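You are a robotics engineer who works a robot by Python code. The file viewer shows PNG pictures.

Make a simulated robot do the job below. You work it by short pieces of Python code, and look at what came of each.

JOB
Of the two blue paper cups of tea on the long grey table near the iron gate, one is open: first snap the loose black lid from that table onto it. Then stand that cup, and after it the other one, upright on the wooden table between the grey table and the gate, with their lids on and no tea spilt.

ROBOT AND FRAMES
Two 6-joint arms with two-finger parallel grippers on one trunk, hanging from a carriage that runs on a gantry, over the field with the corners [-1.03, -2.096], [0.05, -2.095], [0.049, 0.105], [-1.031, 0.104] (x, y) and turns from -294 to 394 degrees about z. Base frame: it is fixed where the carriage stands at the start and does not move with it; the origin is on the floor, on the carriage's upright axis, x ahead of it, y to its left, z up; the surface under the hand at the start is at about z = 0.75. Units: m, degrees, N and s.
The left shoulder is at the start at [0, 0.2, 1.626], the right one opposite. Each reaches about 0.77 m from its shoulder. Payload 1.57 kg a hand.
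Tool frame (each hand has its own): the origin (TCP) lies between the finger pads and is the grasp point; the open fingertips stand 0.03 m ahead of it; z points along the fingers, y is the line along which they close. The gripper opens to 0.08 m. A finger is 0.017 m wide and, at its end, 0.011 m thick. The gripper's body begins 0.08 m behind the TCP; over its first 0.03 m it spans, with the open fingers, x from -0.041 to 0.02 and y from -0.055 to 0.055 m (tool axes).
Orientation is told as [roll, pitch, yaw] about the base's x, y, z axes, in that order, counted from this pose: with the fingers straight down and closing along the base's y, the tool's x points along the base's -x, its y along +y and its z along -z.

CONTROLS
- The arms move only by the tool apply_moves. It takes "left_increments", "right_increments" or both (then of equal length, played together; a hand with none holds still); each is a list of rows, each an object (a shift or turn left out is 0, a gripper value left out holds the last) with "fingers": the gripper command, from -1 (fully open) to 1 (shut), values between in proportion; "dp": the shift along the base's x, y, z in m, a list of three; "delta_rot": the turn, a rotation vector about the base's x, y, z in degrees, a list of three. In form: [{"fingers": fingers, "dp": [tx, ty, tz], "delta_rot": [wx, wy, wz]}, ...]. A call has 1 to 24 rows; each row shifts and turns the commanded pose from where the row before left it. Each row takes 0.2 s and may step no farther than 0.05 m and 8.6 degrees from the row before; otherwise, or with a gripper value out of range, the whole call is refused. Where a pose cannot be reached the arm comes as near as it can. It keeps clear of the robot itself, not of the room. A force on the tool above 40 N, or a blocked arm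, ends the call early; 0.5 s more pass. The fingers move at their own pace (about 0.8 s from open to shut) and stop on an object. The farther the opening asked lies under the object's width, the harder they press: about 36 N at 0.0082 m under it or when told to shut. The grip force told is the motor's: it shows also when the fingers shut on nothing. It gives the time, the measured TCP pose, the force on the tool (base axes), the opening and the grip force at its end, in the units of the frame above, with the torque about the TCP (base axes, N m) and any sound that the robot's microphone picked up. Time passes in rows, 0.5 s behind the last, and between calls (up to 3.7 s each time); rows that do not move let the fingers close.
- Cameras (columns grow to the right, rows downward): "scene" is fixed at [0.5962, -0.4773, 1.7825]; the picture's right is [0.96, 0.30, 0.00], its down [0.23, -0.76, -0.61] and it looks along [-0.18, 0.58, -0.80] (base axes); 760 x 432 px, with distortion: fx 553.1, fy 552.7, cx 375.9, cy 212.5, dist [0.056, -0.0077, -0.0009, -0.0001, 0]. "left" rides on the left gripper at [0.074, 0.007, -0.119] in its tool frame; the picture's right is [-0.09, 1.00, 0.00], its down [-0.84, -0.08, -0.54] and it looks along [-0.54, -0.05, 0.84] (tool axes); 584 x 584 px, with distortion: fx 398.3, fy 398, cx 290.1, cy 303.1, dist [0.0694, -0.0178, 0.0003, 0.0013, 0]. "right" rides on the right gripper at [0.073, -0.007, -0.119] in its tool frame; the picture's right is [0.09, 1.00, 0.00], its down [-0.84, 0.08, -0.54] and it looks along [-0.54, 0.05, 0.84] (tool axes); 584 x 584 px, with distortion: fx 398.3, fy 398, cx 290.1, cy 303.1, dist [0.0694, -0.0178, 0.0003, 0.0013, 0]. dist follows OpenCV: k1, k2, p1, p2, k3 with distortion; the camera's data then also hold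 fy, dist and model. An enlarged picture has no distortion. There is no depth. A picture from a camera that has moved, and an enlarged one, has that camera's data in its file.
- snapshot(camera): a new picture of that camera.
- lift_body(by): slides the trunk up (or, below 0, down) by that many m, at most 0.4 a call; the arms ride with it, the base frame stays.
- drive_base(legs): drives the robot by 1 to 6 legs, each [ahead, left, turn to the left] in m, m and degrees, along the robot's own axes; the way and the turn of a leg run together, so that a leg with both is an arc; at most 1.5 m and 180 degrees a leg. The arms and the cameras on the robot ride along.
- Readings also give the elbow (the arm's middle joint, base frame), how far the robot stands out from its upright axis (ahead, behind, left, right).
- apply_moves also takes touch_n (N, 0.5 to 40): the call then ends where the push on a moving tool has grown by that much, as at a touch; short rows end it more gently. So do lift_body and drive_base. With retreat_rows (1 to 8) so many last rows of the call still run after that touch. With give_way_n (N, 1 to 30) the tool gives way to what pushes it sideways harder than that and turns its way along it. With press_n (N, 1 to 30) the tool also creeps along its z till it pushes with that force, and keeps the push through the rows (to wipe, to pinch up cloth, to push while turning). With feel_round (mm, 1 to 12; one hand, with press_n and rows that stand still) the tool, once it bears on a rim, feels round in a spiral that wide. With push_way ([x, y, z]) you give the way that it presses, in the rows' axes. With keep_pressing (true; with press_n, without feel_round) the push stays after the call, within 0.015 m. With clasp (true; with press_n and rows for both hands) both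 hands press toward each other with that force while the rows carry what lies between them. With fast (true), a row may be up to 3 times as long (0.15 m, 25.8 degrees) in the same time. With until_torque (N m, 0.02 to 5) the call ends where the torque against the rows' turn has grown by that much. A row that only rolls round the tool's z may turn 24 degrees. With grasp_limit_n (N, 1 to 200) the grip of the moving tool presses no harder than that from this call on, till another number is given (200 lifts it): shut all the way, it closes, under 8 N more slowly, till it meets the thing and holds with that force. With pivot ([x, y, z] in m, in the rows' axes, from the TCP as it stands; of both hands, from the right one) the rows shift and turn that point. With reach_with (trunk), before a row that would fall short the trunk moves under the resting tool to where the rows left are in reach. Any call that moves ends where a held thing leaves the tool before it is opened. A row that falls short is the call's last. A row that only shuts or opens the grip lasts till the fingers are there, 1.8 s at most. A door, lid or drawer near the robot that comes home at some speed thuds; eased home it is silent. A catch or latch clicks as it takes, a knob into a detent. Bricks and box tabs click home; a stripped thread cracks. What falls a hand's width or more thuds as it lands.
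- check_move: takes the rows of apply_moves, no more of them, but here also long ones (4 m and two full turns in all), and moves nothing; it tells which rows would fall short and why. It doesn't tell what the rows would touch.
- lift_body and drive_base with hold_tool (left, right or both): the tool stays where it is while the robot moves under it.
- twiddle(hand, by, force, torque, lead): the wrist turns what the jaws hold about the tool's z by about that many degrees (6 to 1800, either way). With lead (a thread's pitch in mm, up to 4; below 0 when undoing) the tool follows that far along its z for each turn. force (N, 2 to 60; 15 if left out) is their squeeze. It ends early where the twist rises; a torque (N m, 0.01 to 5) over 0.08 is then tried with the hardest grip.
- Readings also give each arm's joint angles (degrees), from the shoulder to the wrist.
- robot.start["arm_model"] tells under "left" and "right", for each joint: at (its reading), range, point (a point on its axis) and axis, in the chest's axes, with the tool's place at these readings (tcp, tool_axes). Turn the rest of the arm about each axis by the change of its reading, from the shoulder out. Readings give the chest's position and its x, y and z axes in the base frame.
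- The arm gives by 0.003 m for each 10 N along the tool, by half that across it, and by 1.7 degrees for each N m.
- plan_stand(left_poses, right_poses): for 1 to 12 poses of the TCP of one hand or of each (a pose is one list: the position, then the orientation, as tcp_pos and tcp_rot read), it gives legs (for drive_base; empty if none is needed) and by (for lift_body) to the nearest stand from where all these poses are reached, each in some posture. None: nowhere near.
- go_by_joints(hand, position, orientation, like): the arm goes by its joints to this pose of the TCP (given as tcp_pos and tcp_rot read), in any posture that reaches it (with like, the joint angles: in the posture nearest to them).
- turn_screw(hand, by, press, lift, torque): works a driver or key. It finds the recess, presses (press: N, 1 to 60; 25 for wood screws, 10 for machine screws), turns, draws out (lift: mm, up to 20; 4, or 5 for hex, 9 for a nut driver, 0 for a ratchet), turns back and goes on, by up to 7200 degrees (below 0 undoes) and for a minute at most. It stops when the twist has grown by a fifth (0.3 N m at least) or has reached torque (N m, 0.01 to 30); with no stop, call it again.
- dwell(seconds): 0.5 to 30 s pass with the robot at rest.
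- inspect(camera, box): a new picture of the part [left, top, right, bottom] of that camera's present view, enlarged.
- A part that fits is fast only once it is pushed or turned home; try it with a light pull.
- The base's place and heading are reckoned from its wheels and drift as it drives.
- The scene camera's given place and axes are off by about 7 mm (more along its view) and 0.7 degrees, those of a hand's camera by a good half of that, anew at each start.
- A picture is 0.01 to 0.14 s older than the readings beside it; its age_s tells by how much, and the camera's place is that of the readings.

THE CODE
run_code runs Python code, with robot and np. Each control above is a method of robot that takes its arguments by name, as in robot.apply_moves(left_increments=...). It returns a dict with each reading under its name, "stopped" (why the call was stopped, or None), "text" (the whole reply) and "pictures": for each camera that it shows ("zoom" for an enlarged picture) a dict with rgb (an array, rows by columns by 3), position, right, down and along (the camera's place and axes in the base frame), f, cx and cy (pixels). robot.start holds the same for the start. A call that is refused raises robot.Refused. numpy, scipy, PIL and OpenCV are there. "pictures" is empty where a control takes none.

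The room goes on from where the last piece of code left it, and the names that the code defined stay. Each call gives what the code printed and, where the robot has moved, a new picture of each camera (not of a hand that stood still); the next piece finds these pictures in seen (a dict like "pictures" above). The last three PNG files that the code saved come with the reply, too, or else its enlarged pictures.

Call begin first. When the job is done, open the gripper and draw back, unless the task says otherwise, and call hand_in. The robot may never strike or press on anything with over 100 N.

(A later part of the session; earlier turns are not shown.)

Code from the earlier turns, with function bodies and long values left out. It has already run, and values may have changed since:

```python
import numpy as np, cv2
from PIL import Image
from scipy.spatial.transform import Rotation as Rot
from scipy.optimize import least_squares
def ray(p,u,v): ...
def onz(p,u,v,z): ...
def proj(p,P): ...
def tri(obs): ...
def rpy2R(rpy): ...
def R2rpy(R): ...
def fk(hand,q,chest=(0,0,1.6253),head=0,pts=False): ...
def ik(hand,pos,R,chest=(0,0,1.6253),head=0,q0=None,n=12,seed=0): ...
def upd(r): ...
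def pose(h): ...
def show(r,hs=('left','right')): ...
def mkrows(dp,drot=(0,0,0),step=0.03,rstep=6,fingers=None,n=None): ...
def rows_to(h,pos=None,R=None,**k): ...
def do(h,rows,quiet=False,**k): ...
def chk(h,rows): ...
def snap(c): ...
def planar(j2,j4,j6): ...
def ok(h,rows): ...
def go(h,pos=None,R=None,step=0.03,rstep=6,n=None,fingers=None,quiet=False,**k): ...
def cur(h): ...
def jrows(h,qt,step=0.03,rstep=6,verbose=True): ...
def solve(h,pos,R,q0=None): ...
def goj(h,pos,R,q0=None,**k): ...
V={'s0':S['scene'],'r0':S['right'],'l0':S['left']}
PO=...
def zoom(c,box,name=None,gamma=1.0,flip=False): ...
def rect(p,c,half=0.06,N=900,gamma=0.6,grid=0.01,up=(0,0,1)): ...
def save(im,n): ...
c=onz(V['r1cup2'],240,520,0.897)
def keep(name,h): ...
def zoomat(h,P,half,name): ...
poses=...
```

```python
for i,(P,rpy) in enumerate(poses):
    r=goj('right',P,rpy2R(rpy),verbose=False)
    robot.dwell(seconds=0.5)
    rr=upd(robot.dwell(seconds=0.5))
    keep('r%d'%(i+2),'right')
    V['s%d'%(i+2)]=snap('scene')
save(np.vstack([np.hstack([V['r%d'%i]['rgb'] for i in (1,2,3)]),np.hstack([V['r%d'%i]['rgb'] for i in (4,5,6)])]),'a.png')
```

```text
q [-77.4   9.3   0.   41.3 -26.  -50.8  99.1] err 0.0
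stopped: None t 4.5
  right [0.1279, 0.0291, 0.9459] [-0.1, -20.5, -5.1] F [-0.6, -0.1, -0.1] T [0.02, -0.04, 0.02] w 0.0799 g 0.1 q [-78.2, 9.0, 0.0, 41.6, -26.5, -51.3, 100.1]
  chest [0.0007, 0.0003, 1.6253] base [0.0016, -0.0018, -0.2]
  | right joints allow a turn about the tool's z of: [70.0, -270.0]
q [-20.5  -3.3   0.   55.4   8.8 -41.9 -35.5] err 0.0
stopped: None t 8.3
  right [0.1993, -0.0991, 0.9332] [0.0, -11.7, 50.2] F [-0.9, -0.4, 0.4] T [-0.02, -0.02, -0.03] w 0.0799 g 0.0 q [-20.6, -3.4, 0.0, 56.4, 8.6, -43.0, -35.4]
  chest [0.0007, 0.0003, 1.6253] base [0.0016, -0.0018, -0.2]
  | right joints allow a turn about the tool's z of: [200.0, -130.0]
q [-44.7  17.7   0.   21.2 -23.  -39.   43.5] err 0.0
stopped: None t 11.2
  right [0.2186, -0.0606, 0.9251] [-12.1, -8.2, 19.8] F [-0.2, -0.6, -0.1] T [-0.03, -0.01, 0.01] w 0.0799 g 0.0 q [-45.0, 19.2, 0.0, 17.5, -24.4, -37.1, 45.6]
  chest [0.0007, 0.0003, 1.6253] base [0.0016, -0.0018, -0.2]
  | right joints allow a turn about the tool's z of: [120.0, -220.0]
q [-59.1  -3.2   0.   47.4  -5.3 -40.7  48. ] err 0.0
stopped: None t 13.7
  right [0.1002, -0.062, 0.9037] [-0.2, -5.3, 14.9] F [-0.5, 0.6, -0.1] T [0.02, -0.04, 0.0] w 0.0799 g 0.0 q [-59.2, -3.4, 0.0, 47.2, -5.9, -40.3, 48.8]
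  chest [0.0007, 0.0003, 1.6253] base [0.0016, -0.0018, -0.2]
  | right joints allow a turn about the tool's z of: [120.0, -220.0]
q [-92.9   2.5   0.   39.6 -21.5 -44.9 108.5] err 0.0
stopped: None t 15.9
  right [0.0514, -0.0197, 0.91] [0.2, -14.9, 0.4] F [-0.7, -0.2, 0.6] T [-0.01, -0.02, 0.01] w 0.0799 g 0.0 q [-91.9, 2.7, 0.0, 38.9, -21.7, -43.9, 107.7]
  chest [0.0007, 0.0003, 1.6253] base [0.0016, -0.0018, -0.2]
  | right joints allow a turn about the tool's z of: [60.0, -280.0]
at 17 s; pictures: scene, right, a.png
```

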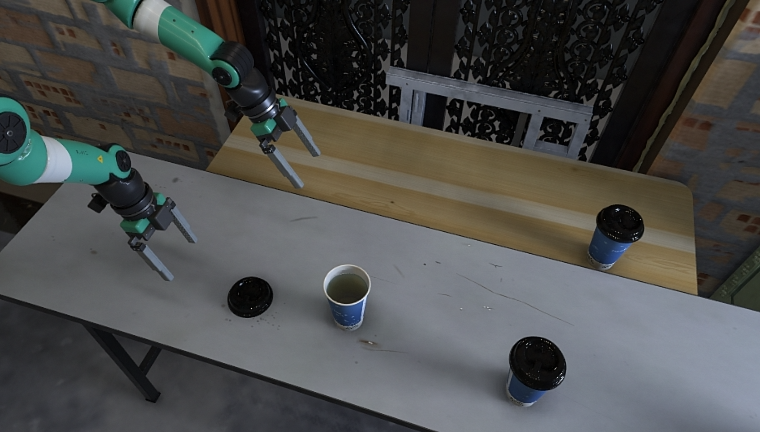

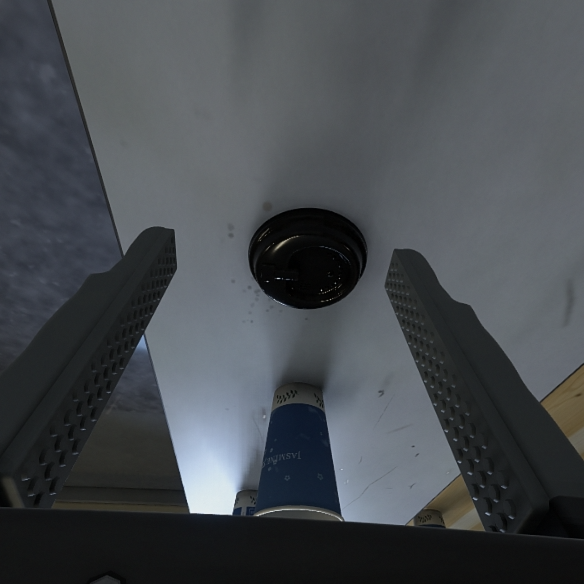

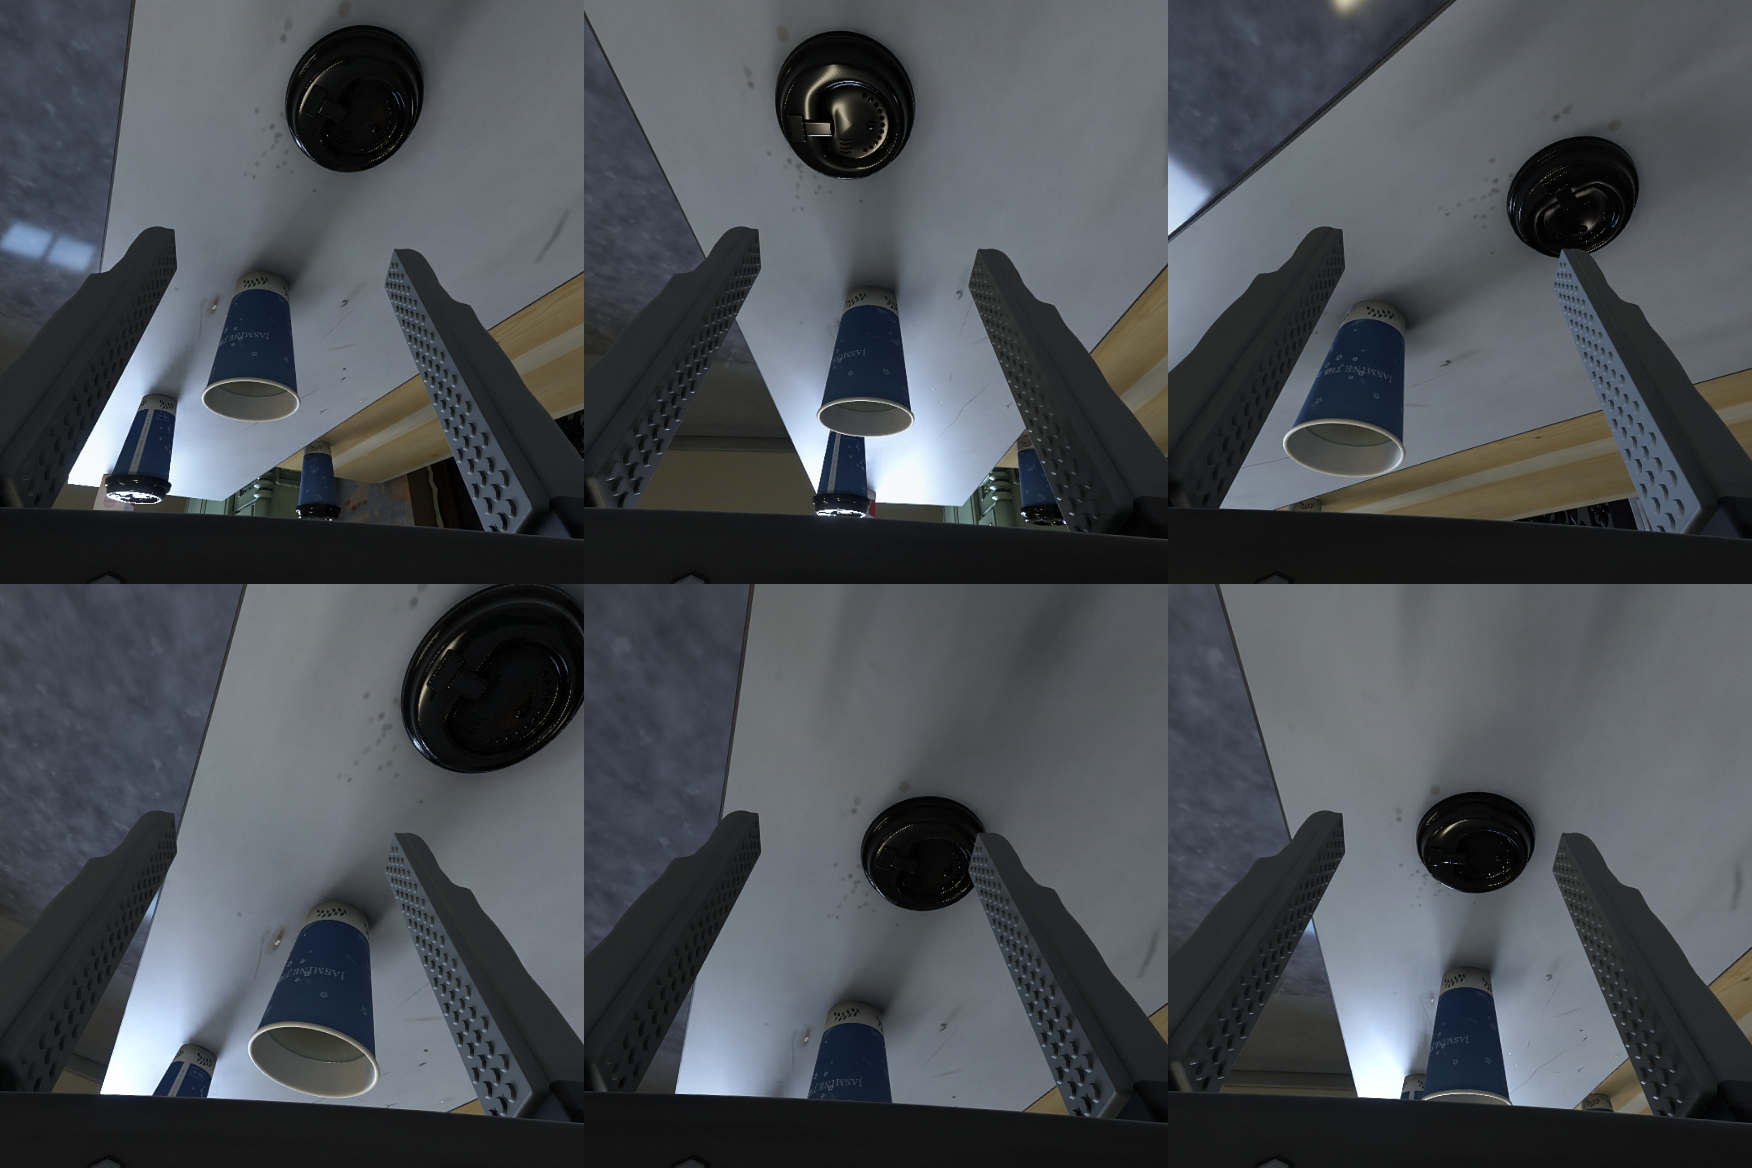

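```python
def top(p,x0,x1,y0,y1,z,res=0.0005):
    xs=np.arange(x0,x1,res);ys=np.arange(y1,y0,-res);X,Y=np.meshgrid(xs,ys)
    P=np.stack([X,Y,np.full_like(X,z)],-1).reshape(-1,3)
    uv=proj(p,P)
    d=P-np.array(p['position']);dz=d@np.array(p['along']);bad=dz/np.linalg.norm(d,axis=1)<0.55
    uv[bad]=-100
    uv=uv.reshape(X.shape+(2,)).astype(np.float32)
    return cv2.remap(np.ascontiguousarray(p['rgb']),uv[...,0],uv[...,1],cv2.INTER_CUBIC)
def hp(im,s1=1.5,s2=14,g=8):
    a=cv2.cvtColor(im,cv2.COLOR_RGB2GRAY).astype(np.float32)
    return np.clip(128+g*(cv2.GaussianBlur(a,(0,0),s1)-cv2.GaussianBlur(a,(0,0),s2)),0,255).astype(np.uint8)
T=[hp(top(V[k],0.1,0.7,-0.15,0.27,0.75,0.001),1,8) for k in('r0','r1','r2','r3','r4','r5','r6','l0','s1')]
save(np.vstack([np.hstack(T[i:i+3]) for i in(0,3,6)]),'a.png')
```

```text
at 17 s; pictures: a.png
```

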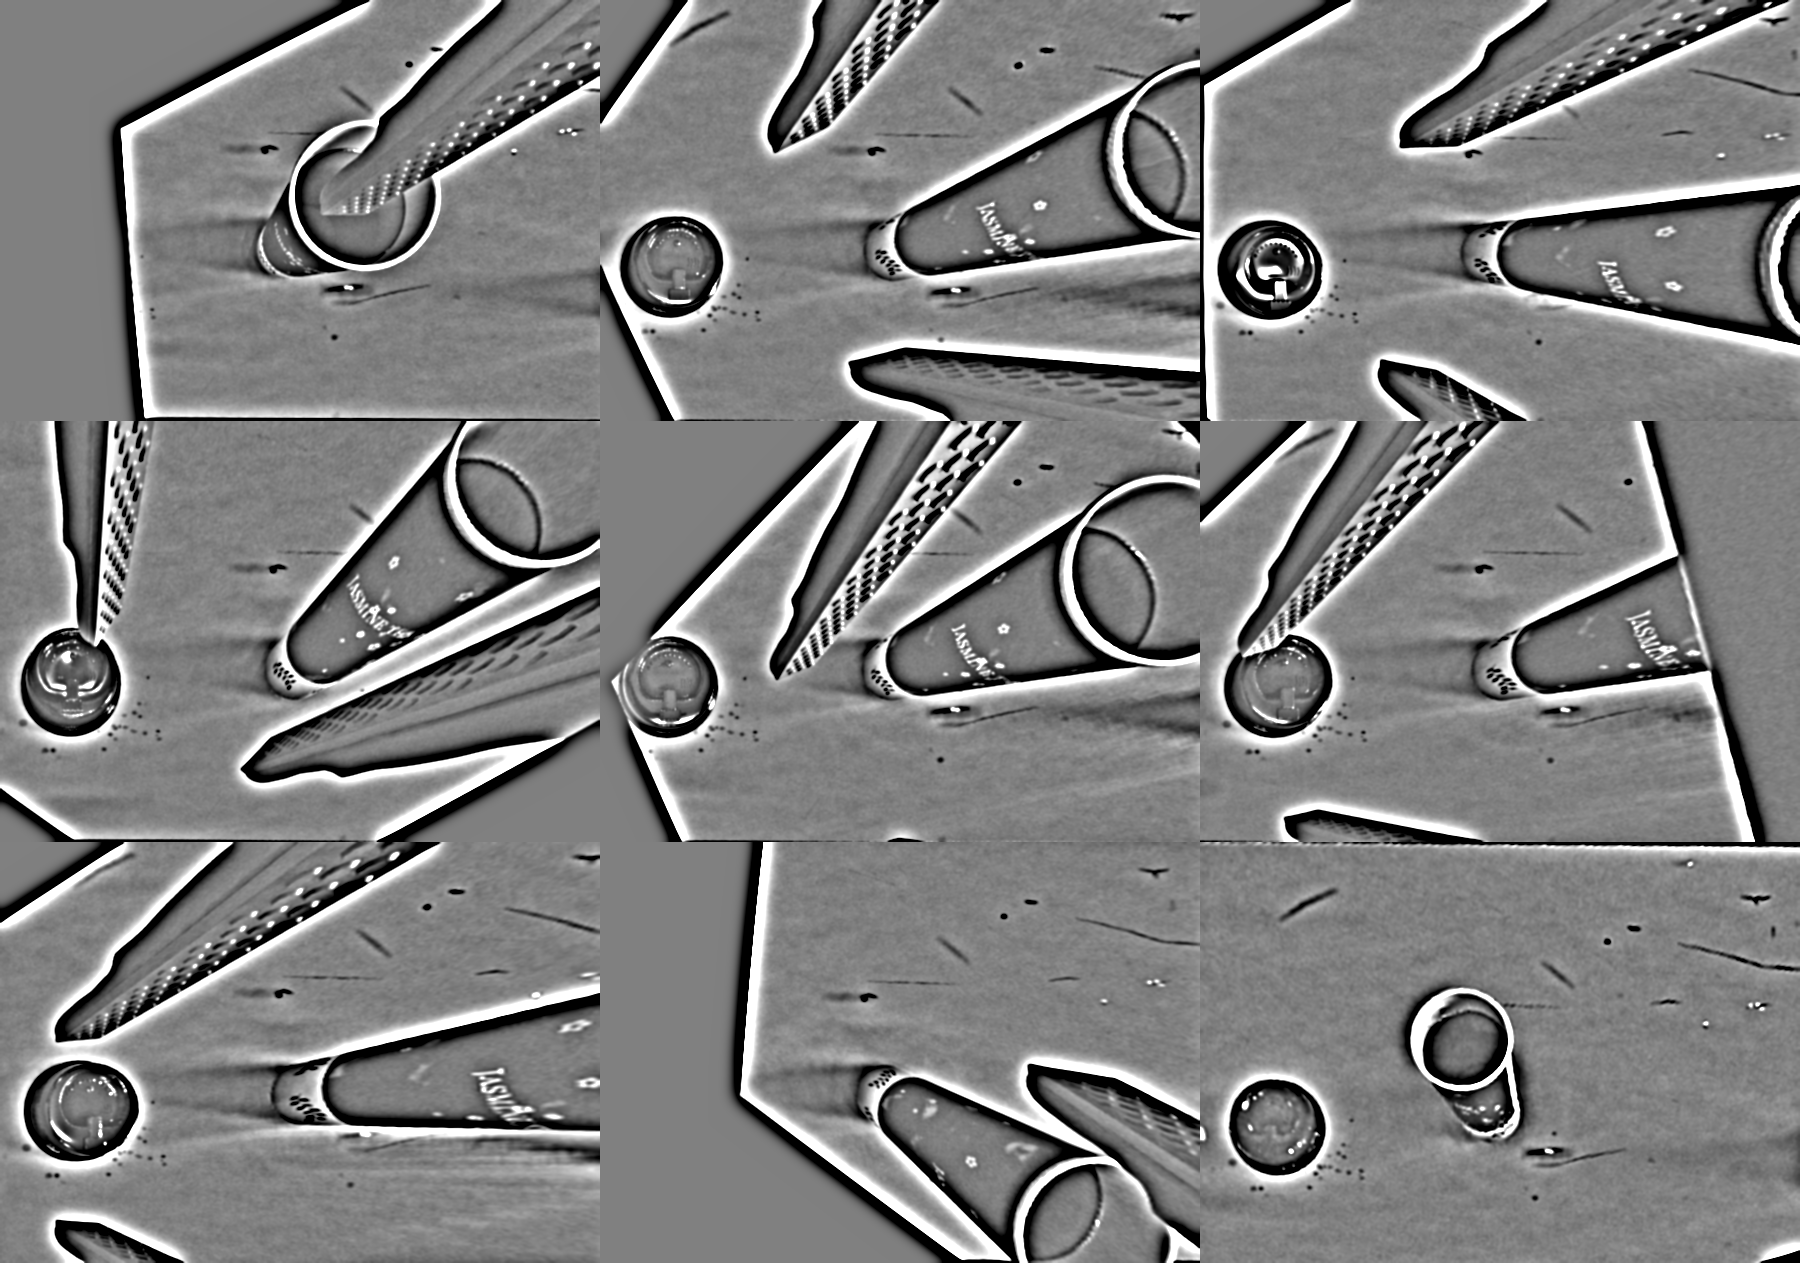

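```python
F={'A':(-1,dict(r0=(409,64),r1=(418,65),r4=(417,61),r5=(428,61),r6=(427,65),l0=(404,74),s1=(407,99))),
'B':(-1,dict(r0=(436,49),r1=(447,50),r4=(446,46),r6=(456,49),l0=(431,60),s1=(434,86))),
'C':(-1,dict(r0=(268,149),r1=(276,151),r2=(273,154),r3=(278,148),r5=(283,148),r6=(283,151),l0=(268,155))),
'D':(1,dict(r0=(348,287),r1=(356,290),r4=(355,288),r5=(364,288),s1=(348,309))),
'E':(-1,dict(r0=(334,337),r1=(341,340),r2=(338,342),r4=(340,339),r5=(350,339),r6=(350,343),s1=(335,355))),
'F':(-1,dict(r1=(147,258),r2=(145,260),r3=(148,256),r4=(146,257),r5=(157,257),r6=(157,261),s1=(150,274))),
'G':(-1,dict(r1=(105,330),r2=(101,331),r3=(103,328),r4=(103,328),r5=(113,328),r6=(112,332),s1=(106,345))),
'H':(1,dict(r0=(514,151),r2=(521,155),r6=(536,153),l0=(504,158),s1=(505,181))),
'I':(-1,dict(r1=(52,331),r2=(49,333),r3=(53,329),r5=(61,331),r6=(56,333),s1=(61,347))),
'J':(-1,dict(r1=(578,16),r2=(574,20),l0=(555,30),s1=(556,57))),
'fl':(1,dict(r1=(440,205),r2=(465,232),r3=(393,141),r4=(404,207),r6=(573,184)))}
OBS=[]
for n,(sg,d) in F.items():
    for k,(a,b) in d.items():
        x=0.1+a*0.001;y=0.27-b*0.001
        for it in range(3):
            w=0.012
            im=cv2.cvtColor(top(V[k],x-w,x+w,y-w,y+w,0.75,0.00025),cv2.COLOR_RGB2GRAY).astype(float)
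            im=cv2.GaussianBlur(im,(0,0),3);g=sg*(im-np.median(im))
            yy,xx=np.mgrid[:im.shape[0],:im.shape[1]];rad=(0.003 if n in'IG' else 0.007)/0.00025
            m=np.hypot(xx-48,yy-48)<rad
            g=np.clip(g-0.5*g[m].max(),0,None)*m
            x+=((g*xx).sum()/g.sum()-48)*0.00025;y-=((g*yy).sum()/g.sum()-48)*0.00025
        OBS.append((n,k,proj(V[k],[x,y,0.75])[0]))
def corr(p,d):
    B=np.array([p['right'],p['down'],p['along']]).T
    U,_,Vt=np.linalg.svd(B);B=U@Vt
    B2=B@Rot.from_rotvec(d[3:6],degrees=True).as_matrix()
    q=dict(p);q['position']=np.array(p['position'])+B@d[:3];q['right'],q['down'],q['along']=B2.T
    return q
def BA(OBS,extra=None):
    names=sorted({o[0] for o in OBS});views=sorted({o[1] for o in OBS})
    X0=np.array([tri([(V[k],*uv) for m,k,uv in OBS if m==n])[0] for n in names])
    def unpack(x): return dict(r=x[:6],l=x[6:12],s=x[12:18]),x[18],x[19:19+3*len(names)].reshape(-1,3),x[19+3*len(names):].reshape(-1,6)
    def f(x):
        C,zt,X,D=unpack(x);res=[]
        cams={k:corr(V[k],C[k[0]]+D[i]) for i,k in enumerate(views)}
        for n,k,uv in OBS: res+=list((proj(cams[k],X[names.index(n)])[0]-uv)/0.4)
        for c,sc in(('r',.6),('l',.6),('s',1)): res+=list(C[c]/(sc*np.array([.005]*3+[.5]*3)))
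        res+=list((D/np.array([.0004]*3+[.06]*3)).ravel())
        res+=[(X[i,2]-zt)/0.0003 for i,n in enumerate(names) if n[0].isupper()]
        if extra: res+=list(extra(C,zt))
        return np.array(res)
    x0=np.r_[np.zeros(18),0.75,X0.ravel(),np.zeros(6*len(views))]
    o=least_squares(f,x0,loss='soft_l1',f_scale=2,x_scale='jac')
    C,zt,X,D=unpack(o.x);cov=np.linalg.inv(o.jac.T@o.jac);sd=np.sqrt(np.diag(cov))
    print('rms px',np.sqrt(np.mean((o.fun[:2*len(OBS)]*0.4)**2)),'zt',zt,sd[18])
    for i,c in enumerate('rls'):print(c,C[c],'sd',sd[6*i:6*i+6])
    print(dict(zip(views,np.round(D*[1e3,1e3,1e3,1,1,1],2).tolist())))
    return C,zt,dict(zip(names,X)),dict(zip(views,D))
CAL,ZT,PTS,DD=BA(OBS)
print(PTS)
```

```text
rms px 3.3032515554975386 zt 0.7529542699525704 0.0015235963436772675
r [ 0.0019  0.0011  0.0109  0.4471  0.21   -0.2003] sd [0.001  0.0012 0.0014 0.0807 0.1428 0.1183]
l [-0.0001  0.0008 -0.0007 -0.0219  0.2997 -0.1446] sd [0.0019 0.002  0.0018 0.1925 0.2136 0.216 ]
s [ 0.0001 -0.0029 -0.0051  1.0018 -0.0055 -0.6448] sd [0.0041 0.0047 0.0036 0.235  0.203  0.1619]
{'l0': [-0.0, 0.01, -0.01, -0.0, 0.01, -0.01], 'r0': [-0.45, -0.39, 0.01, 0.06, -0.07, -0.01], 'r1': [0.09, -0.24, -0.21, 0.02, 0.02, -0.04], 'r2': [-0.23, 0.64, 0.28, -0.07, -0.01, 0.01], 'r3': [-0.24, 0.06, -0.13, -0.01, -0.01, 0.01], 'r4': [0.54, 0.84, 0.12, -0.01, 0.01, -0.04], 'r5': [0.08, -0.44, -0.21, 0.02, 0.01, 0.0], 'r6': [0.27, -0.16, 0.24, -0.0, 0.06, 0.06], 's1': [0.0, -0.02, -0.03, 0.01, -0.0, -0.01]}
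{'A': array([0.5013, 0.1985, 0.753 ]), 'B': array([0.5278, 0.2128, 0.753 ]), 'C': array([0.3644, 0.1167, 0.7528]), 'D': array([ 0.4444, -0.0164,  0.7529]), 'E': array([ 0.4308, -0.0643,  0.7529]), 'F': array([0.2447, 0.0129, 0.753 ]), 'G': array([ 0.2031, -0.0559,  0.753 ]), 'H': array([0.6018, 0.1154, 0.753 ]), 'I': array([ 0.1541, -0.0573,  0.753 ]), 'J': array([0.6518, 0.2438, 0.753 ]), 'fl': array([0.3572, 0.014 , 0.8547])}
at 17 s; pictures: none, as the robot has not moved
```

```python
def resid(OBS):
    return [(n,k,proj(corr(V[k],CAL[k[0]]+DD[k]),PTS[n])[0]-uv) for n,k,uv in OBS]
rs=resid(OBS)
for n,k,e in rs:
    if np.linalg.norm(e)>0.7: print(n,k,e)
OBS2=[o for o,(n,k,e) in zip(OBS,rs) if np.linalg.norm(e)<1.6]
CAL,ZT,PTS,DD=BA(OBS2)
print(PTS)
# finger tips in the camera, nominal
for k in ('r1',):
    p,R=PO[k]
    for c in (V[k],corr(V[k],CAL['r'])):
        print(proj(c,[p+R@np.array([sx*0.0085,sy*0.04,0.03]) for sy in(-1,1) for sx in(1,-1)]))
zoom('right',[110,200,230,320],'fa',0.6);zoom('right',[350,220,470,340],'fb',0.6)
```

```text
fl r1 [ 3.8937 -0.0349]
fl r2 [-27.0991  -0.2268]
fl r3 [-1.0427  0.0876]
fl r4 [3.8053 2.3101]
fl r6 [-25.8082  -1.2169]
rms px 0.11083749668215735 zt 0.7530347583892756 0.0014922454032824238
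r [ 0.0018  0.0008  0.0115  0.3886  0.2047 -0.2637] sd [0.001  0.0012 0.0013 0.0794 0.1417 0.1178]
l [-0.0004  0.0008 -0.0007 -0.0362  0.3284 -0.1683] sd [0.0019 0.002  0.0018 0.1925 0.2159 0.2176]
s [ 0.0001 -0.003  -0.0047  0.9874 -0.0064 -0.6762] sd [0.0041 0.0047 0.0035 0.2355 0.203  0.1616]
{'l0': [-0.01, 0.01, -0.01, -0.0, 0.01, -0.01], 'r0': [-0.4, -0.37, -0.09, 0.05, -0.06, -0.0], 'r1': [-0.06, -0.27, -0.27, 0.03, 0.02, -0.02], 'r2': [-0.11, 0.69, 0.15, -0.07, -0.01, -0.02], 'r3': [-0.12, -0.05, 0.07, 0.01, 0.0, -0.02], 'r4': [0.36, 0.56, 0.29, -0.02, 0.02, 0.01], 'r5': [-0.0, -0.34, -0.16, 0.02, -0.0, 0.01], 'r6': [0.39, -0.02, 0.1, -0.01, 0.04, 0.03], 's1': [0.0, -0.02, -0.03, 0.01, -0.0, -0.01]}
{'A': array([0.5013, 0.1983, 0.753 ]), 'B': array([0.5278, 0.2126, 0.753 ]), 'C': array([0.3645, 0.1164, 0.7528]), 'D': array([ 0.4445, -0.0165,  0.753 ]), 'E': array([ 0.431 , -0.0644,  0.753 ]), 'F': array([0.2449, 0.0126, 0.753 ]), 'G': array([ 0.2033, -0.0562,  0.7531]), 'H': array([0.6018, 0.1154, 0.7531]), 'I': array([ 0.1545, -0.0575,  0.7531]), 'J': array([0.6518, 0.2438, 0.753 ]), 'fl': array([ 0.0343, -0.2705,  1.1218])}
[[192.1685 224.3007]
 [194.0718 263.207 ]
 [394.2492 241.5152]
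 [384.7407 278.6163]]
[[178.3721 217.9885]
 [180.9538 260.3358]
 [396.207  237.9419]
 [385.7091 278.0107]]
at 17 s; pictures: fa.png, fb.png
```

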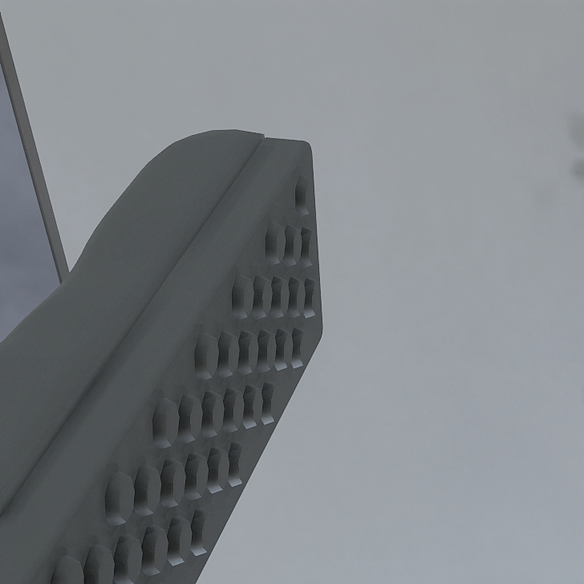

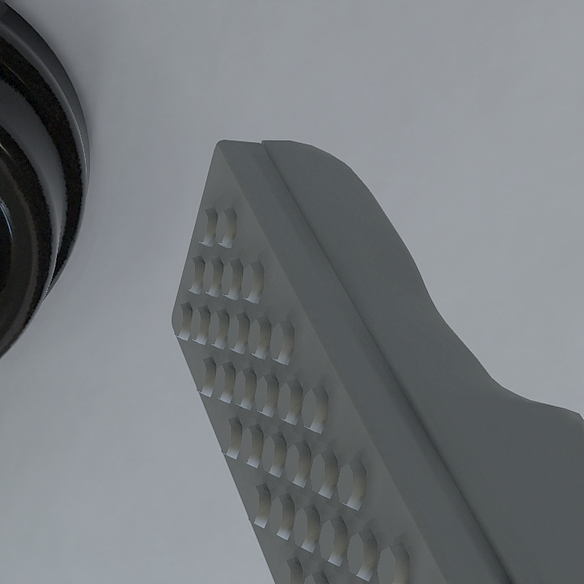

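```python
def cam(k,c=None):
    base=k[:2] if k[:2] in DD else None
    c=c or k[0]
    return corr(V[k],CAL[c]+(DD[base] if base else 0))
def edges_radial(p,C,r0,r1,angs,sign=1,res=0.0001,ch=None):
    out=[]
    g=cv2.cvtColor(p['rgb'],cv2.COLOR_RGB2GRAY).astype(np.float32) if ch is None else ch
    for a in angs:
        rr=np.arange(r0,r1,res);P=np.array(C)+np.c_[rr*np.cos(a),rr*np.sin(a),0*rr]
        uv=proj(p,P).astype(np.float32)
        if uv.min()<2 or uv[:,0].max()>g.shape[1]-3 or uv[:,1].max()>g.shape[0]-3: continue
        v=cv2.remap(g,uv[None,:,0],uv[None,:,1],cv2.INTER_LINEAR)[0]
        from scipy.ndimage import gaussian_filter1d
        d=sign*gaussian_filter1d(v,4,order=1);i=np.argmax(d)
        out.append((P[i],uv[i],d[i]))
    return out
def fitc(P):
    P=np.array(P)[:,:2];o=least_squares(lambda x:(np.hypot(*(P-x[:2]).T)-x[2])*1000,np.r_[P.mean(0),0.045],loss='soft_l1',f_scale=.2)
    return o.x,np.median(np.abs(o.fun))
allp=[]
for k in('r1','r2','r3','r5','r6','r1lid','s1lid'):
    p=cam(k);C=np.array([0.172,0.003,ZT+0.0005]);a0=np.arctan2(*(p['position']-C)[[1,0]])
    E=edges_radial(p,C,0.038,0.058,a0+np.radians(np.arange(-80,81,4)))
    print(k,fitc([e[0] for e in E]))
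    if k[0]=='r': allp+=[e[0] for e in E]
print(fitc(allp))
# cup rim, joint fit of outer silhouette
obs=[]
for k in('r0','r1','r2','r3','r4','r1cup'):
    p=cam(k);im=rect(p,(0.385,0.02,0.885),0.065,500,0.8)
    obs.append(im)
save(np.vstack([np.hstack(obs[:3]),np.hstack(obs[3:])]),'a.png')
```

```text
r1 (array([0.1707, 0.0037, 0.0478]), np.float64(0.04701823940032185))
r2 (array([0.1704, 0.0037, 0.0475]), np.float64(0.04674980594995132))
r3 (array([0.1706, 0.0033, 0.0475]), np.float64(0.061416684518388054))
r5 (array([0.1706, 0.0034, 0.0476]), np.float64(0.06951250480478205))
r6 (array([0.1704, 0.0036, 0.0478]), np.float64(0.06742387229825841))
r1lid (array([0.1706, 0.0039, 0.0477]), np.float64(0.04010041276285292))
s1lid (array([0.172 , 0.0031, 0.0478]), np.float64(0.050097635606455304))
(array([0.1706, 0.0036, 0.0478]), np.float64(0.09181388542956609))
at 17 s; pictures: a.png
```

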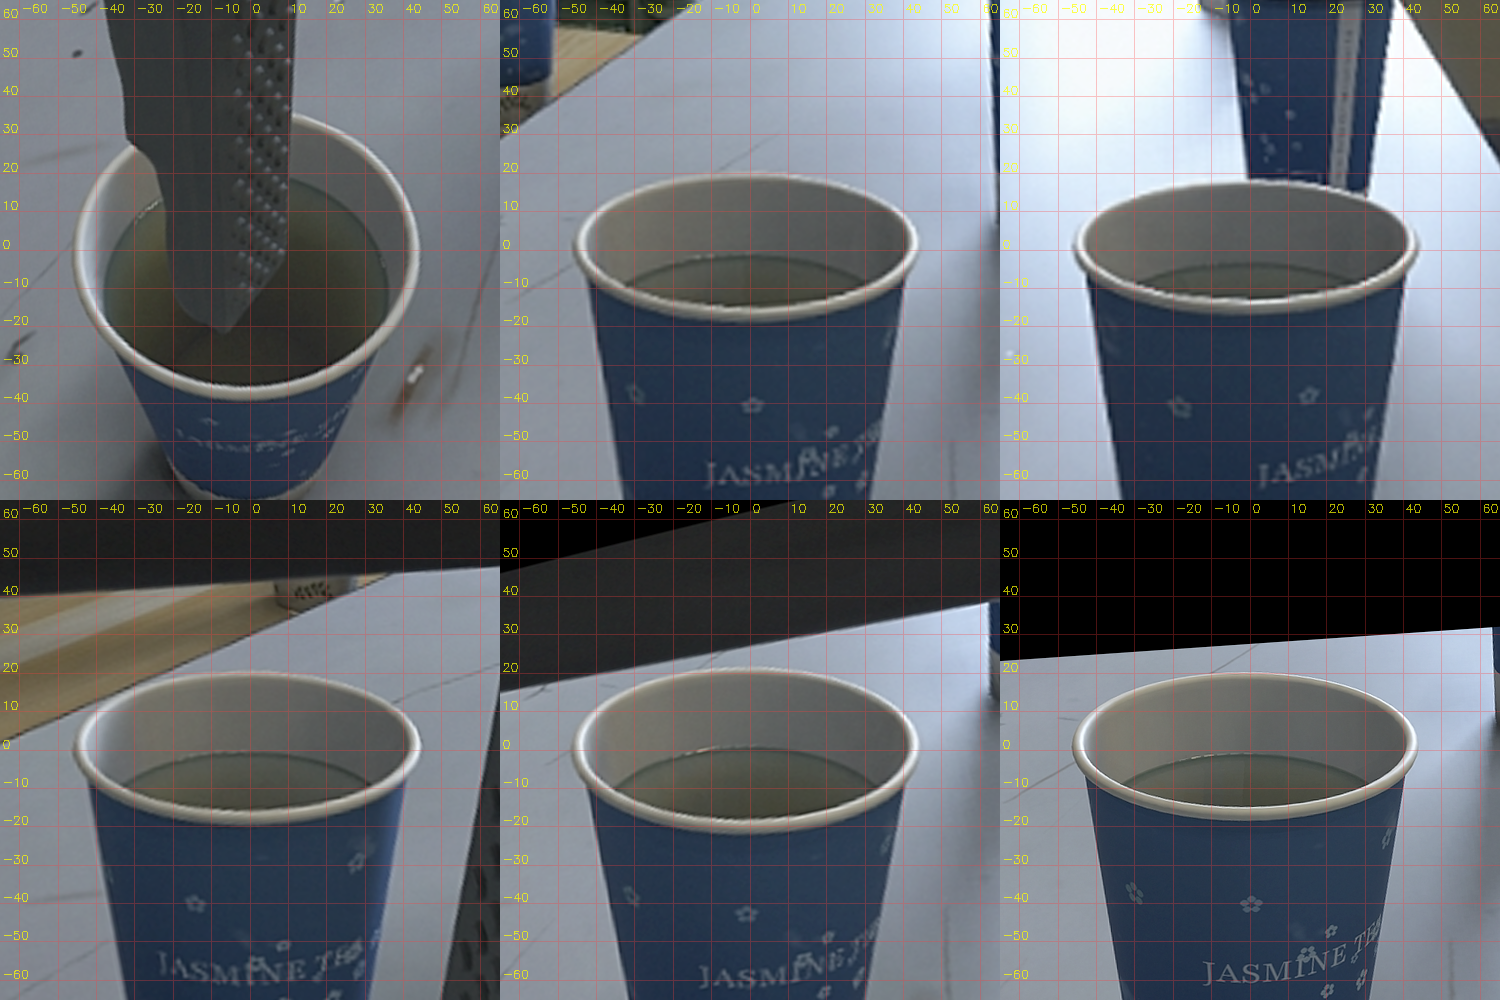

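```python
def goq(h,qt,**k):
    rows=jrows(h,np.array(qt,float),**k)
    for i in range(0,len(rows),24):
        if not ok(h,rows[i:i+24]): raise RuntimeError('not reachable')
        r=do(h,rows[i:i+24])
        if r['stopped']: break
    return r
r=goq('left',[0,-30,0,122,0,-45,0])
r=goq('right',[-50,-25,0,85,0,-40,0])
print(fk('right',[-50,-25,0,85,0,-40,0],(0.04,0.03,1.625),45)[0], fk('left',[0,-30,0,122,0,-45,0],(0.04,0.03,1.625),45)[0])
```

```text
path [[0.229, 0.2, 0.997], [0.24, 0.2, 1.018], [0.25, 0.2, 1.041], [0.259, 0.2, 1.064], [0.266, 0.2, 1.089], [0.272, 0.2, 1.114], [0.276, 0.2, 1.141], [0.279, 0.2, 1.168]] n 7
stopped: None t 18.9
  left [0.2796, 0.1992, 1.169] [0.0, -47.0, -0.1] F [1.0, -1.8, -0.1] T [0.0, -0.03, -0.02] w 0.0801 g 0.0 q [-0.1, -29.7, 0.0, 122.0, -0.2, -45.3, 0.2]
  chest [0.0007, 0.0003, 1.6253] base [0.0016, -0.0018, -0.2]
  | left joints allow a turn about the tool's z of: [170.0, -170.0]
path [[0.053, -0.02, 0.909], [0.066, -0.031, 0.912], [0.078, -0.041, 0.921], [0.089, -0.052, 0.935], [0.098, -0.062, 0.954], [0.107, -0.072, 0.979]] n 10
stopped: None t 21.4
  right [0.1035, -0.0714, 0.9802] [-0.4, -20.1, 50.1] F [-1.0, 0.8, -0.6] T [-0.01, -0.02, 0.02] w 0.0799 g 0.0 q [-53.0, -25.4, 0.0, 85.6, -2.1, -40.1, 4.4]
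  chest [0.0007, 0.0003, 1.6253] base [0.0016, -0.0018, -0.2]
  | right joints allow a turn about the tool's z of: [170.0, -170.0]
[0.1666 0.0543 0.9785] [0.0956 0.3678 1.1674]
at 21 s; pictures: scene, right, left
```

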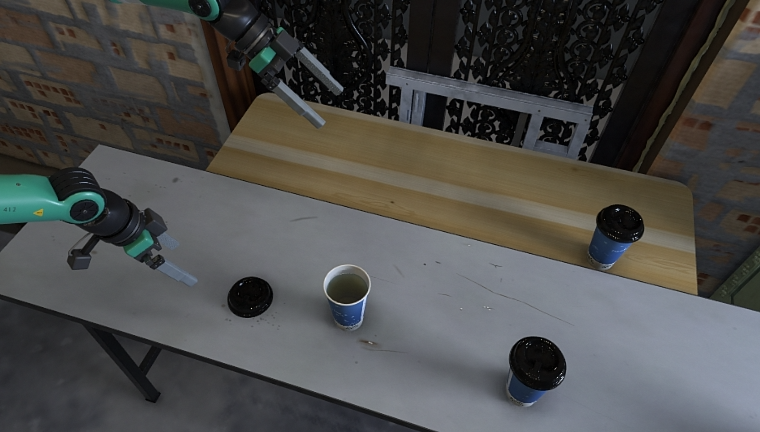

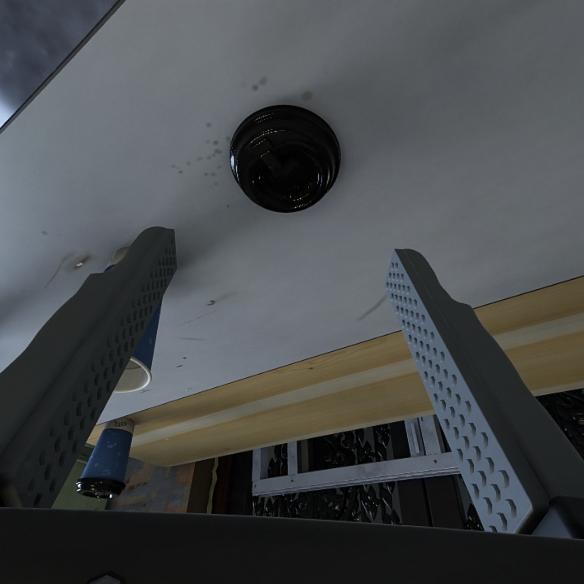

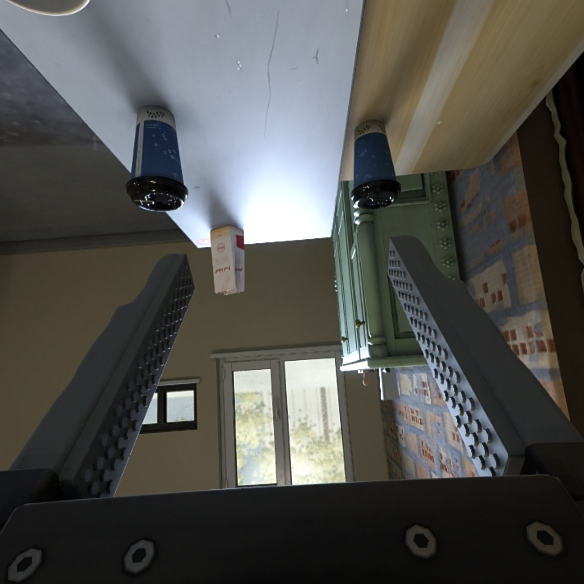

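```python
keep('r7','right');keep('l1','left')
r=upd(robot.drive_base(legs=[[0.035,0.03,0],[0,0,45]]));show(r)
```

```text
stopped: None t 24.4
  left [0.0866, 0.3689, 1.1678] [-0.1, -47.1, 45.5] F [0.3, 0.4, 0.1] T [0.01, 0.03, -0.04] w 0.0801 g 0.0 q [0.0, -29.8, 0.0, 121.9, -0.1, -45.1, 0.1]
  right [0.1568, 0.0543, 0.9805] [-0.4, -20.1, 95.6] F [-0.9, 0.0, -0.1] T [-0.03, 0.06, -0.01] w 0.0799 g 0.1 q [-52.9, -25.4, 0.0, 85.5, -2.2, -40.1, 4.4]
  chest [0.0333, 0.0304, 1.6249] base [0.0321, 0.0278, 45.7]
at 24 s; pictures: scene, right, left
```

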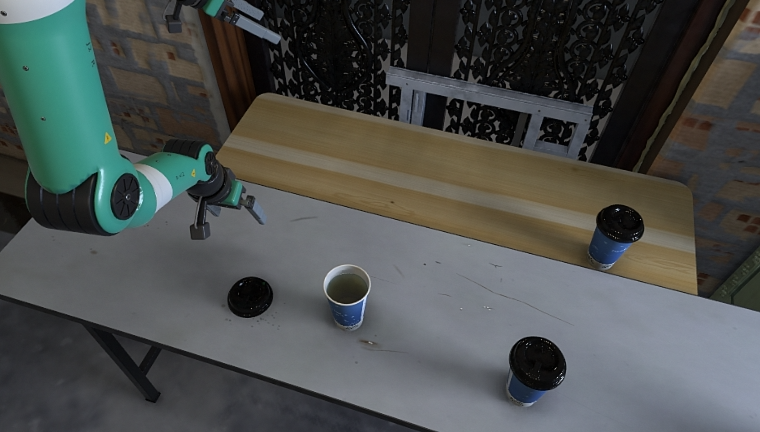

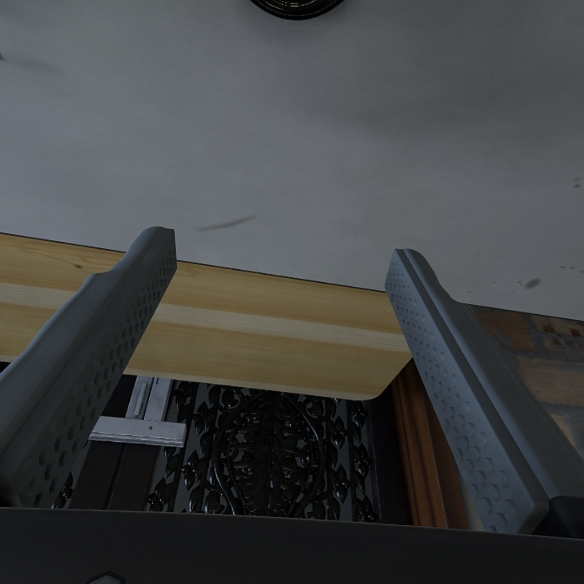

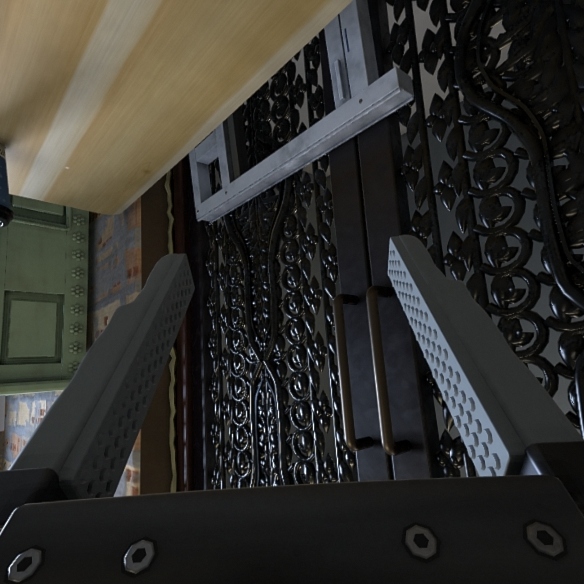

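```python
keep('r8','right');keep('l2','left')
r=goj('right',(0.171,0.0,0.985),rpy2R((0,-15,90)))
r=upd(robot.lift_body(by=-0.14));show(r)
keep('r9','right')
p=corr(V['r9'],CAL['r']);uv=proj(p,[0.1706,0.0036,0.76])[0];print(uv)
zoom('right',[int(uv[0]-130),max(0,int(uv[1]-130)),int(uv[0]+130),max(0,int(uv[1]-130))+260],'r9lid',0.45)
```

```text
q [-49.7 -32.3   0.   91.6  -1.9 -44.4   6.4] err 0.0
path [[0.157, 0.054, 0.979], [0.165, 0.027, 0.982], [0.171, -0.0, 0.985]] n 2
stopped: None t 25.4
  right [0.1702, 0.0005, 0.9841] [0.0, -15.2, 90.1] F [-0.3, 0.3, -1.3] T [-0.01, -0.02, -0.01] w 0.0799 g 0.0 q [-49.9, -32.2, 0.0, 91.1, -1.8, -43.8, 6.5]
  chest [0.0333, 0.0305, 1.6249] base [0.0321, 0.0279, 45.7]
  | right joints allow a turn about the tool's z of: [160.0, -180.0]
stopped: None t 27.7
  left [0.0855, 0.3705, 1.0297] [0.0, -47.1, 45.5] F [0.6, -1.6, -0.2] T [0.0, 0.01, 0.02] w 0.0801 g 0.0 q [-0.1, -29.8, 0.0, 122.1, -0.2, -45.3, 0.2]
  right [0.1701, 0.0002, 0.8455] [0.0, -15.2, 90.1] F [1.2, -0.1, 0.3] T [-0.02, 0.0, 0.01] w 0.0799 g 0.2 q [-49.9, -32.2, 0.0, 91.3, -1.8, -44.0, 6.5]
  chest [0.0337, 0.0303, 1.4865] base [0.0321, 0.0278, 45.7]
[292.2265 168.451 ]
at 28 s; pictures: scene, right, left, r9lid.png
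```

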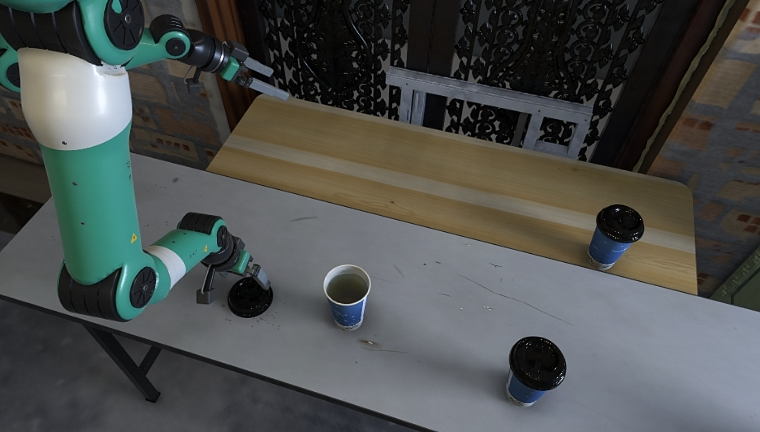

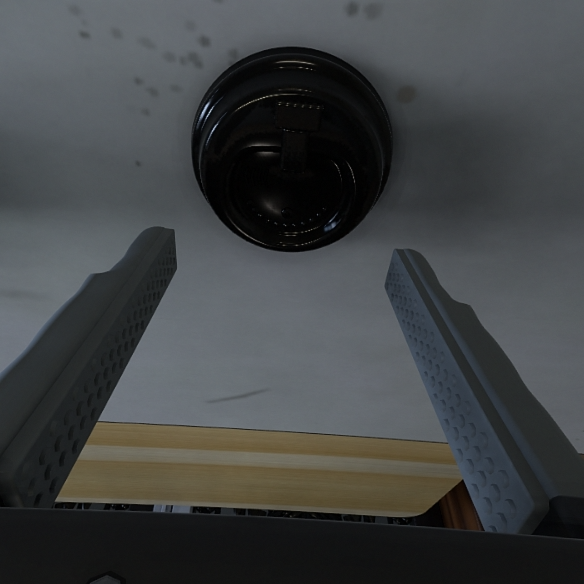

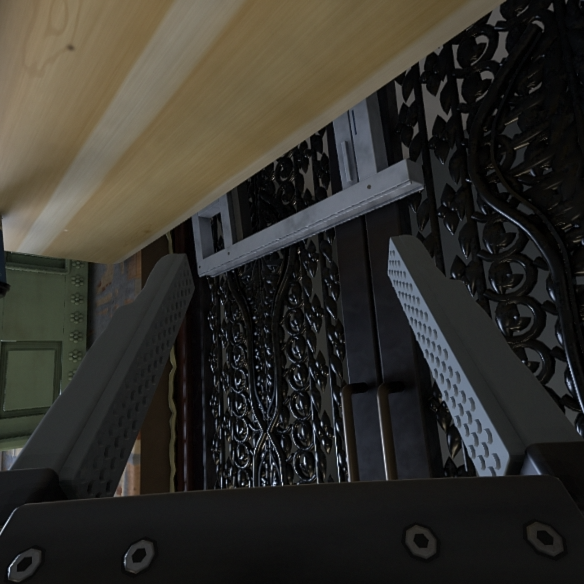

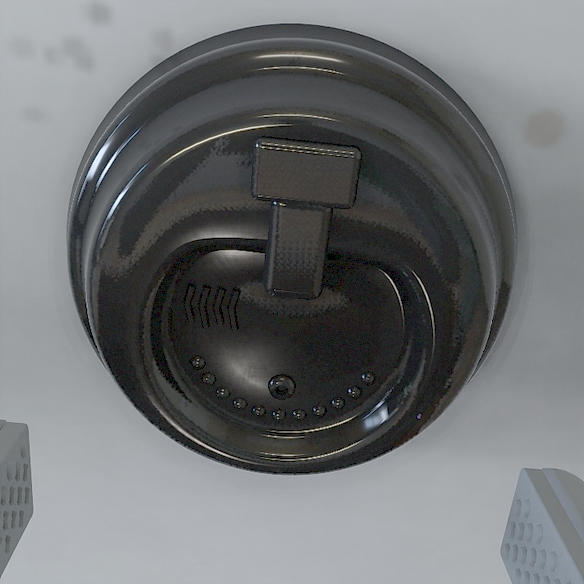

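```python
def cam(k,c=None):
    base=k[:2] if (k[:2] in DD and not k[2:3].isdigit()) else None
    return corr(V[k],CAL[c or k[0]]+(DD[base] if base else 0))
def fitskirt(k,C,z,span=80):
    p=cam(k);C=np.array([C[0],C[1],z]);a0=np.arctan2(*(p['position']-C)[[1,0]])
    E=edges_radial(p,C,0.041,0.056,a0+np.radians(np.arange(-span,span+1,4)))
    return fitc([e[0] for e in E])
for k in('r7','r9','r9lid'): print(k,fitskirt(k,(0.171,0.004),ZT+0.0005))
# far silhouette = dome top
p=cam('r9lid')
for z in (0.016,0.018,0.020,0.022):
    E=edges_radial(p,(0.1706,0.0036,ZT+z),0.034,0.05,np.radians(np.arange(50,131,4)))
    print(z,fitc([e[0] for e in E]))
# vent and tab heights
print('vent',tri([(cam('r9lid'),282,386),(cam('r1lid'),364,382),(cam('s1lid'),399,146)]))
r=go('right',(0.171,0.10,0.83),rpy2R((0,-20,90)))
r=go('right',(0.171,0.10,0.80),rpy2R((0,-20,90)))
r=go('right',(0.171,0.10,0.774),None,step=0.0015,touch_n=2.0)
```

```text
r7 (array([0.1709, 0.0034, 0.0477]), np.float64(0.05712990099252663))
r9 (array([0.1711, 0.004 , 0.0471]), np.float64(0.08552673529521604))
r9lid (array([0.171 , 0.0043, 0.0474]), np.float64(0.05323622110571871))
0.016 (array([0.1706, 0.0073, 0.0393]), np.float64(0.08372241487075716))
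0.018 (array([0.171 , 0.005 , 0.0399]), np.float64(0.048379295840179914))
0.02 (array([0.171 , 0.004 , 0.0392]), np.float64(0.04876376632888951))
0.022 (array([0.1712, 0.0026, 0.0389]), np.float64(0.022083674725274782))
vent (array([0.1713, 0.0224, 0.767 ]), [array([-1.5, -3.4]), array([ 0.2, -0.1]), array([-0.5, -2.4])])
stopped: None t 29.0
  right [0.1721, 0.1003, 0.8277] [0.1, -20.0, 90.1] F [-0.1, 1.0, 0.4] T [0.05, 0.01, 0.02] w 0.0799 g 0.0 q [-45.7, -16.4, 0.0, 76.3, -0.4, -40.0, 1.3]
  chest [0.0337, 0.0302, 1.4865] base [0.0321, 0.0278, 45.7]
  | right joints allow a turn about the tool's z of: [170.0, -170.0]
stopped: None t 29.7
  right [0.1706, 0.0989, 0.7982] [0.1, -20.0, 90.1] F [0.3, 0.0, -0.2] T [-0.03, -0.03, -0.02] w 0.0799 g 0.0 q [-46.6, -12.1, 0.0, 63.6, -1.1, -31.4, 2.9]
  chest [0.0337, 0.0303, 1.4865] base [0.0321, 0.0278, 45.7]
  | right joints allow a turn about the tool's z of: [170.0, -170.0]
stopped: stopped in row 17 (right hand): the force on the tool changed by as much as was asked; the commanded pose now lies on the row's line, as far along as the tool got t 33.6
  right [0.1722, 0.1011, 0.7816] [0.1, -20.0, 90.1] F [-0.3, 0.6, 1.0] T [0.02, -0.03, 0.0] w 0.0799 g 0.1 q [-46.3, -8.2, 0.0, 53.7, -1.2, -25.5, 2.8]
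  chest [0.0337, 0.0303, 1.4865] base [0.0321, 0.0279, 45.7]
  | right joints allow a turn about the tool's z of: [170.0, -170.0]
  | stopped in row 17 (right hand): the force on the tool changed by as much as was asked; the commanded pose now lies on the row's line, as far along as the tool got
at 34 s; pictures: scene, right
```

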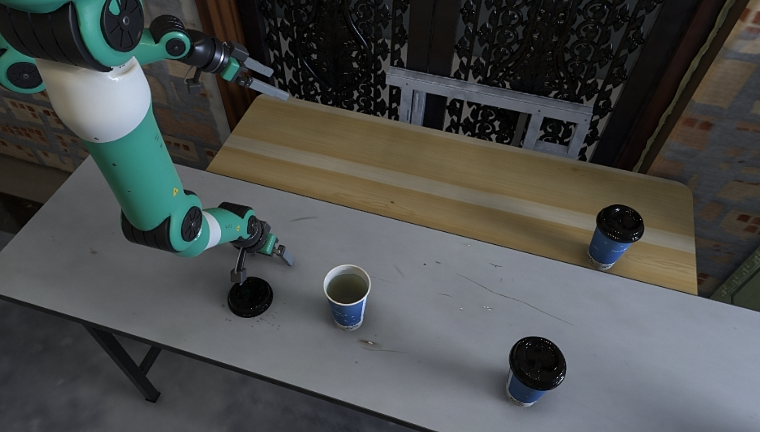

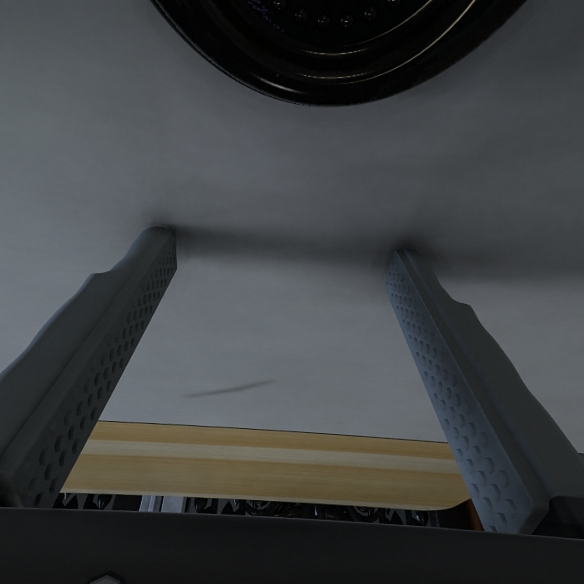

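```python
keep('r10','right');p=cam('r10');P,R=pose('right')
A=(110+311/584*120,200+141/584*120);B=(350+218/584*120,220+141/584*120)
A2=(110+323/584*120,200+328/584*120);B2=(350+172/584*120,220+330/584*120)
for uv in(A,B):
    X=onz(p,*uv,ZT);print(X,R.T@(X-P))
for uv,sy in((A,-1),(A2,-1),(B,1),(B2,1)):
    o,d=ray(p,*uv);o=R.T@(o-P);d=R.T@d
    print(o+d*(sy*0.04-o[1])/d[1], o+d*(0.028-o[2])/d[2])
r=go('right',(0.171,0.10,0.83),None)
```

```text
[0.2133 0.1038 0.753 ] [ 0.0073 -0.0412  0.0277]
[0.131  0.1038 0.753 ] [0.0071 0.0412 0.0279]
[ 0.0092 -0.04    0.0232] [ 0.0072 -0.0413  0.028 ]
[-0.006 -0.04   0.023] [-0.0087 -0.0413  0.028 ]
[0.0087 0.04   0.0243] [0.0071 0.0412 0.028 ]
[-0.0074  0.04    0.0234] [-0.0099  0.0415  0.028 ]
stopped: None t 34.8
  right [0.1688, 0.0989, 0.8295] [0.1, -20.0, 89.5] F [0.0, 0.5, -0.2] T [0.03, -0.02, -0.01] w 0.0799 g 0.1 q [-47.3, -16.7, 0.0, 77.3, -1.6, -40.7, 4.2]
  chest [0.0337, 0.0304, 1.4865] base [0.0321, 0.0278, 45.7]
  | right joints allow a turn about the tool's z of: [170.0, -170.0]
at 35 s; pictures: scene, right
```

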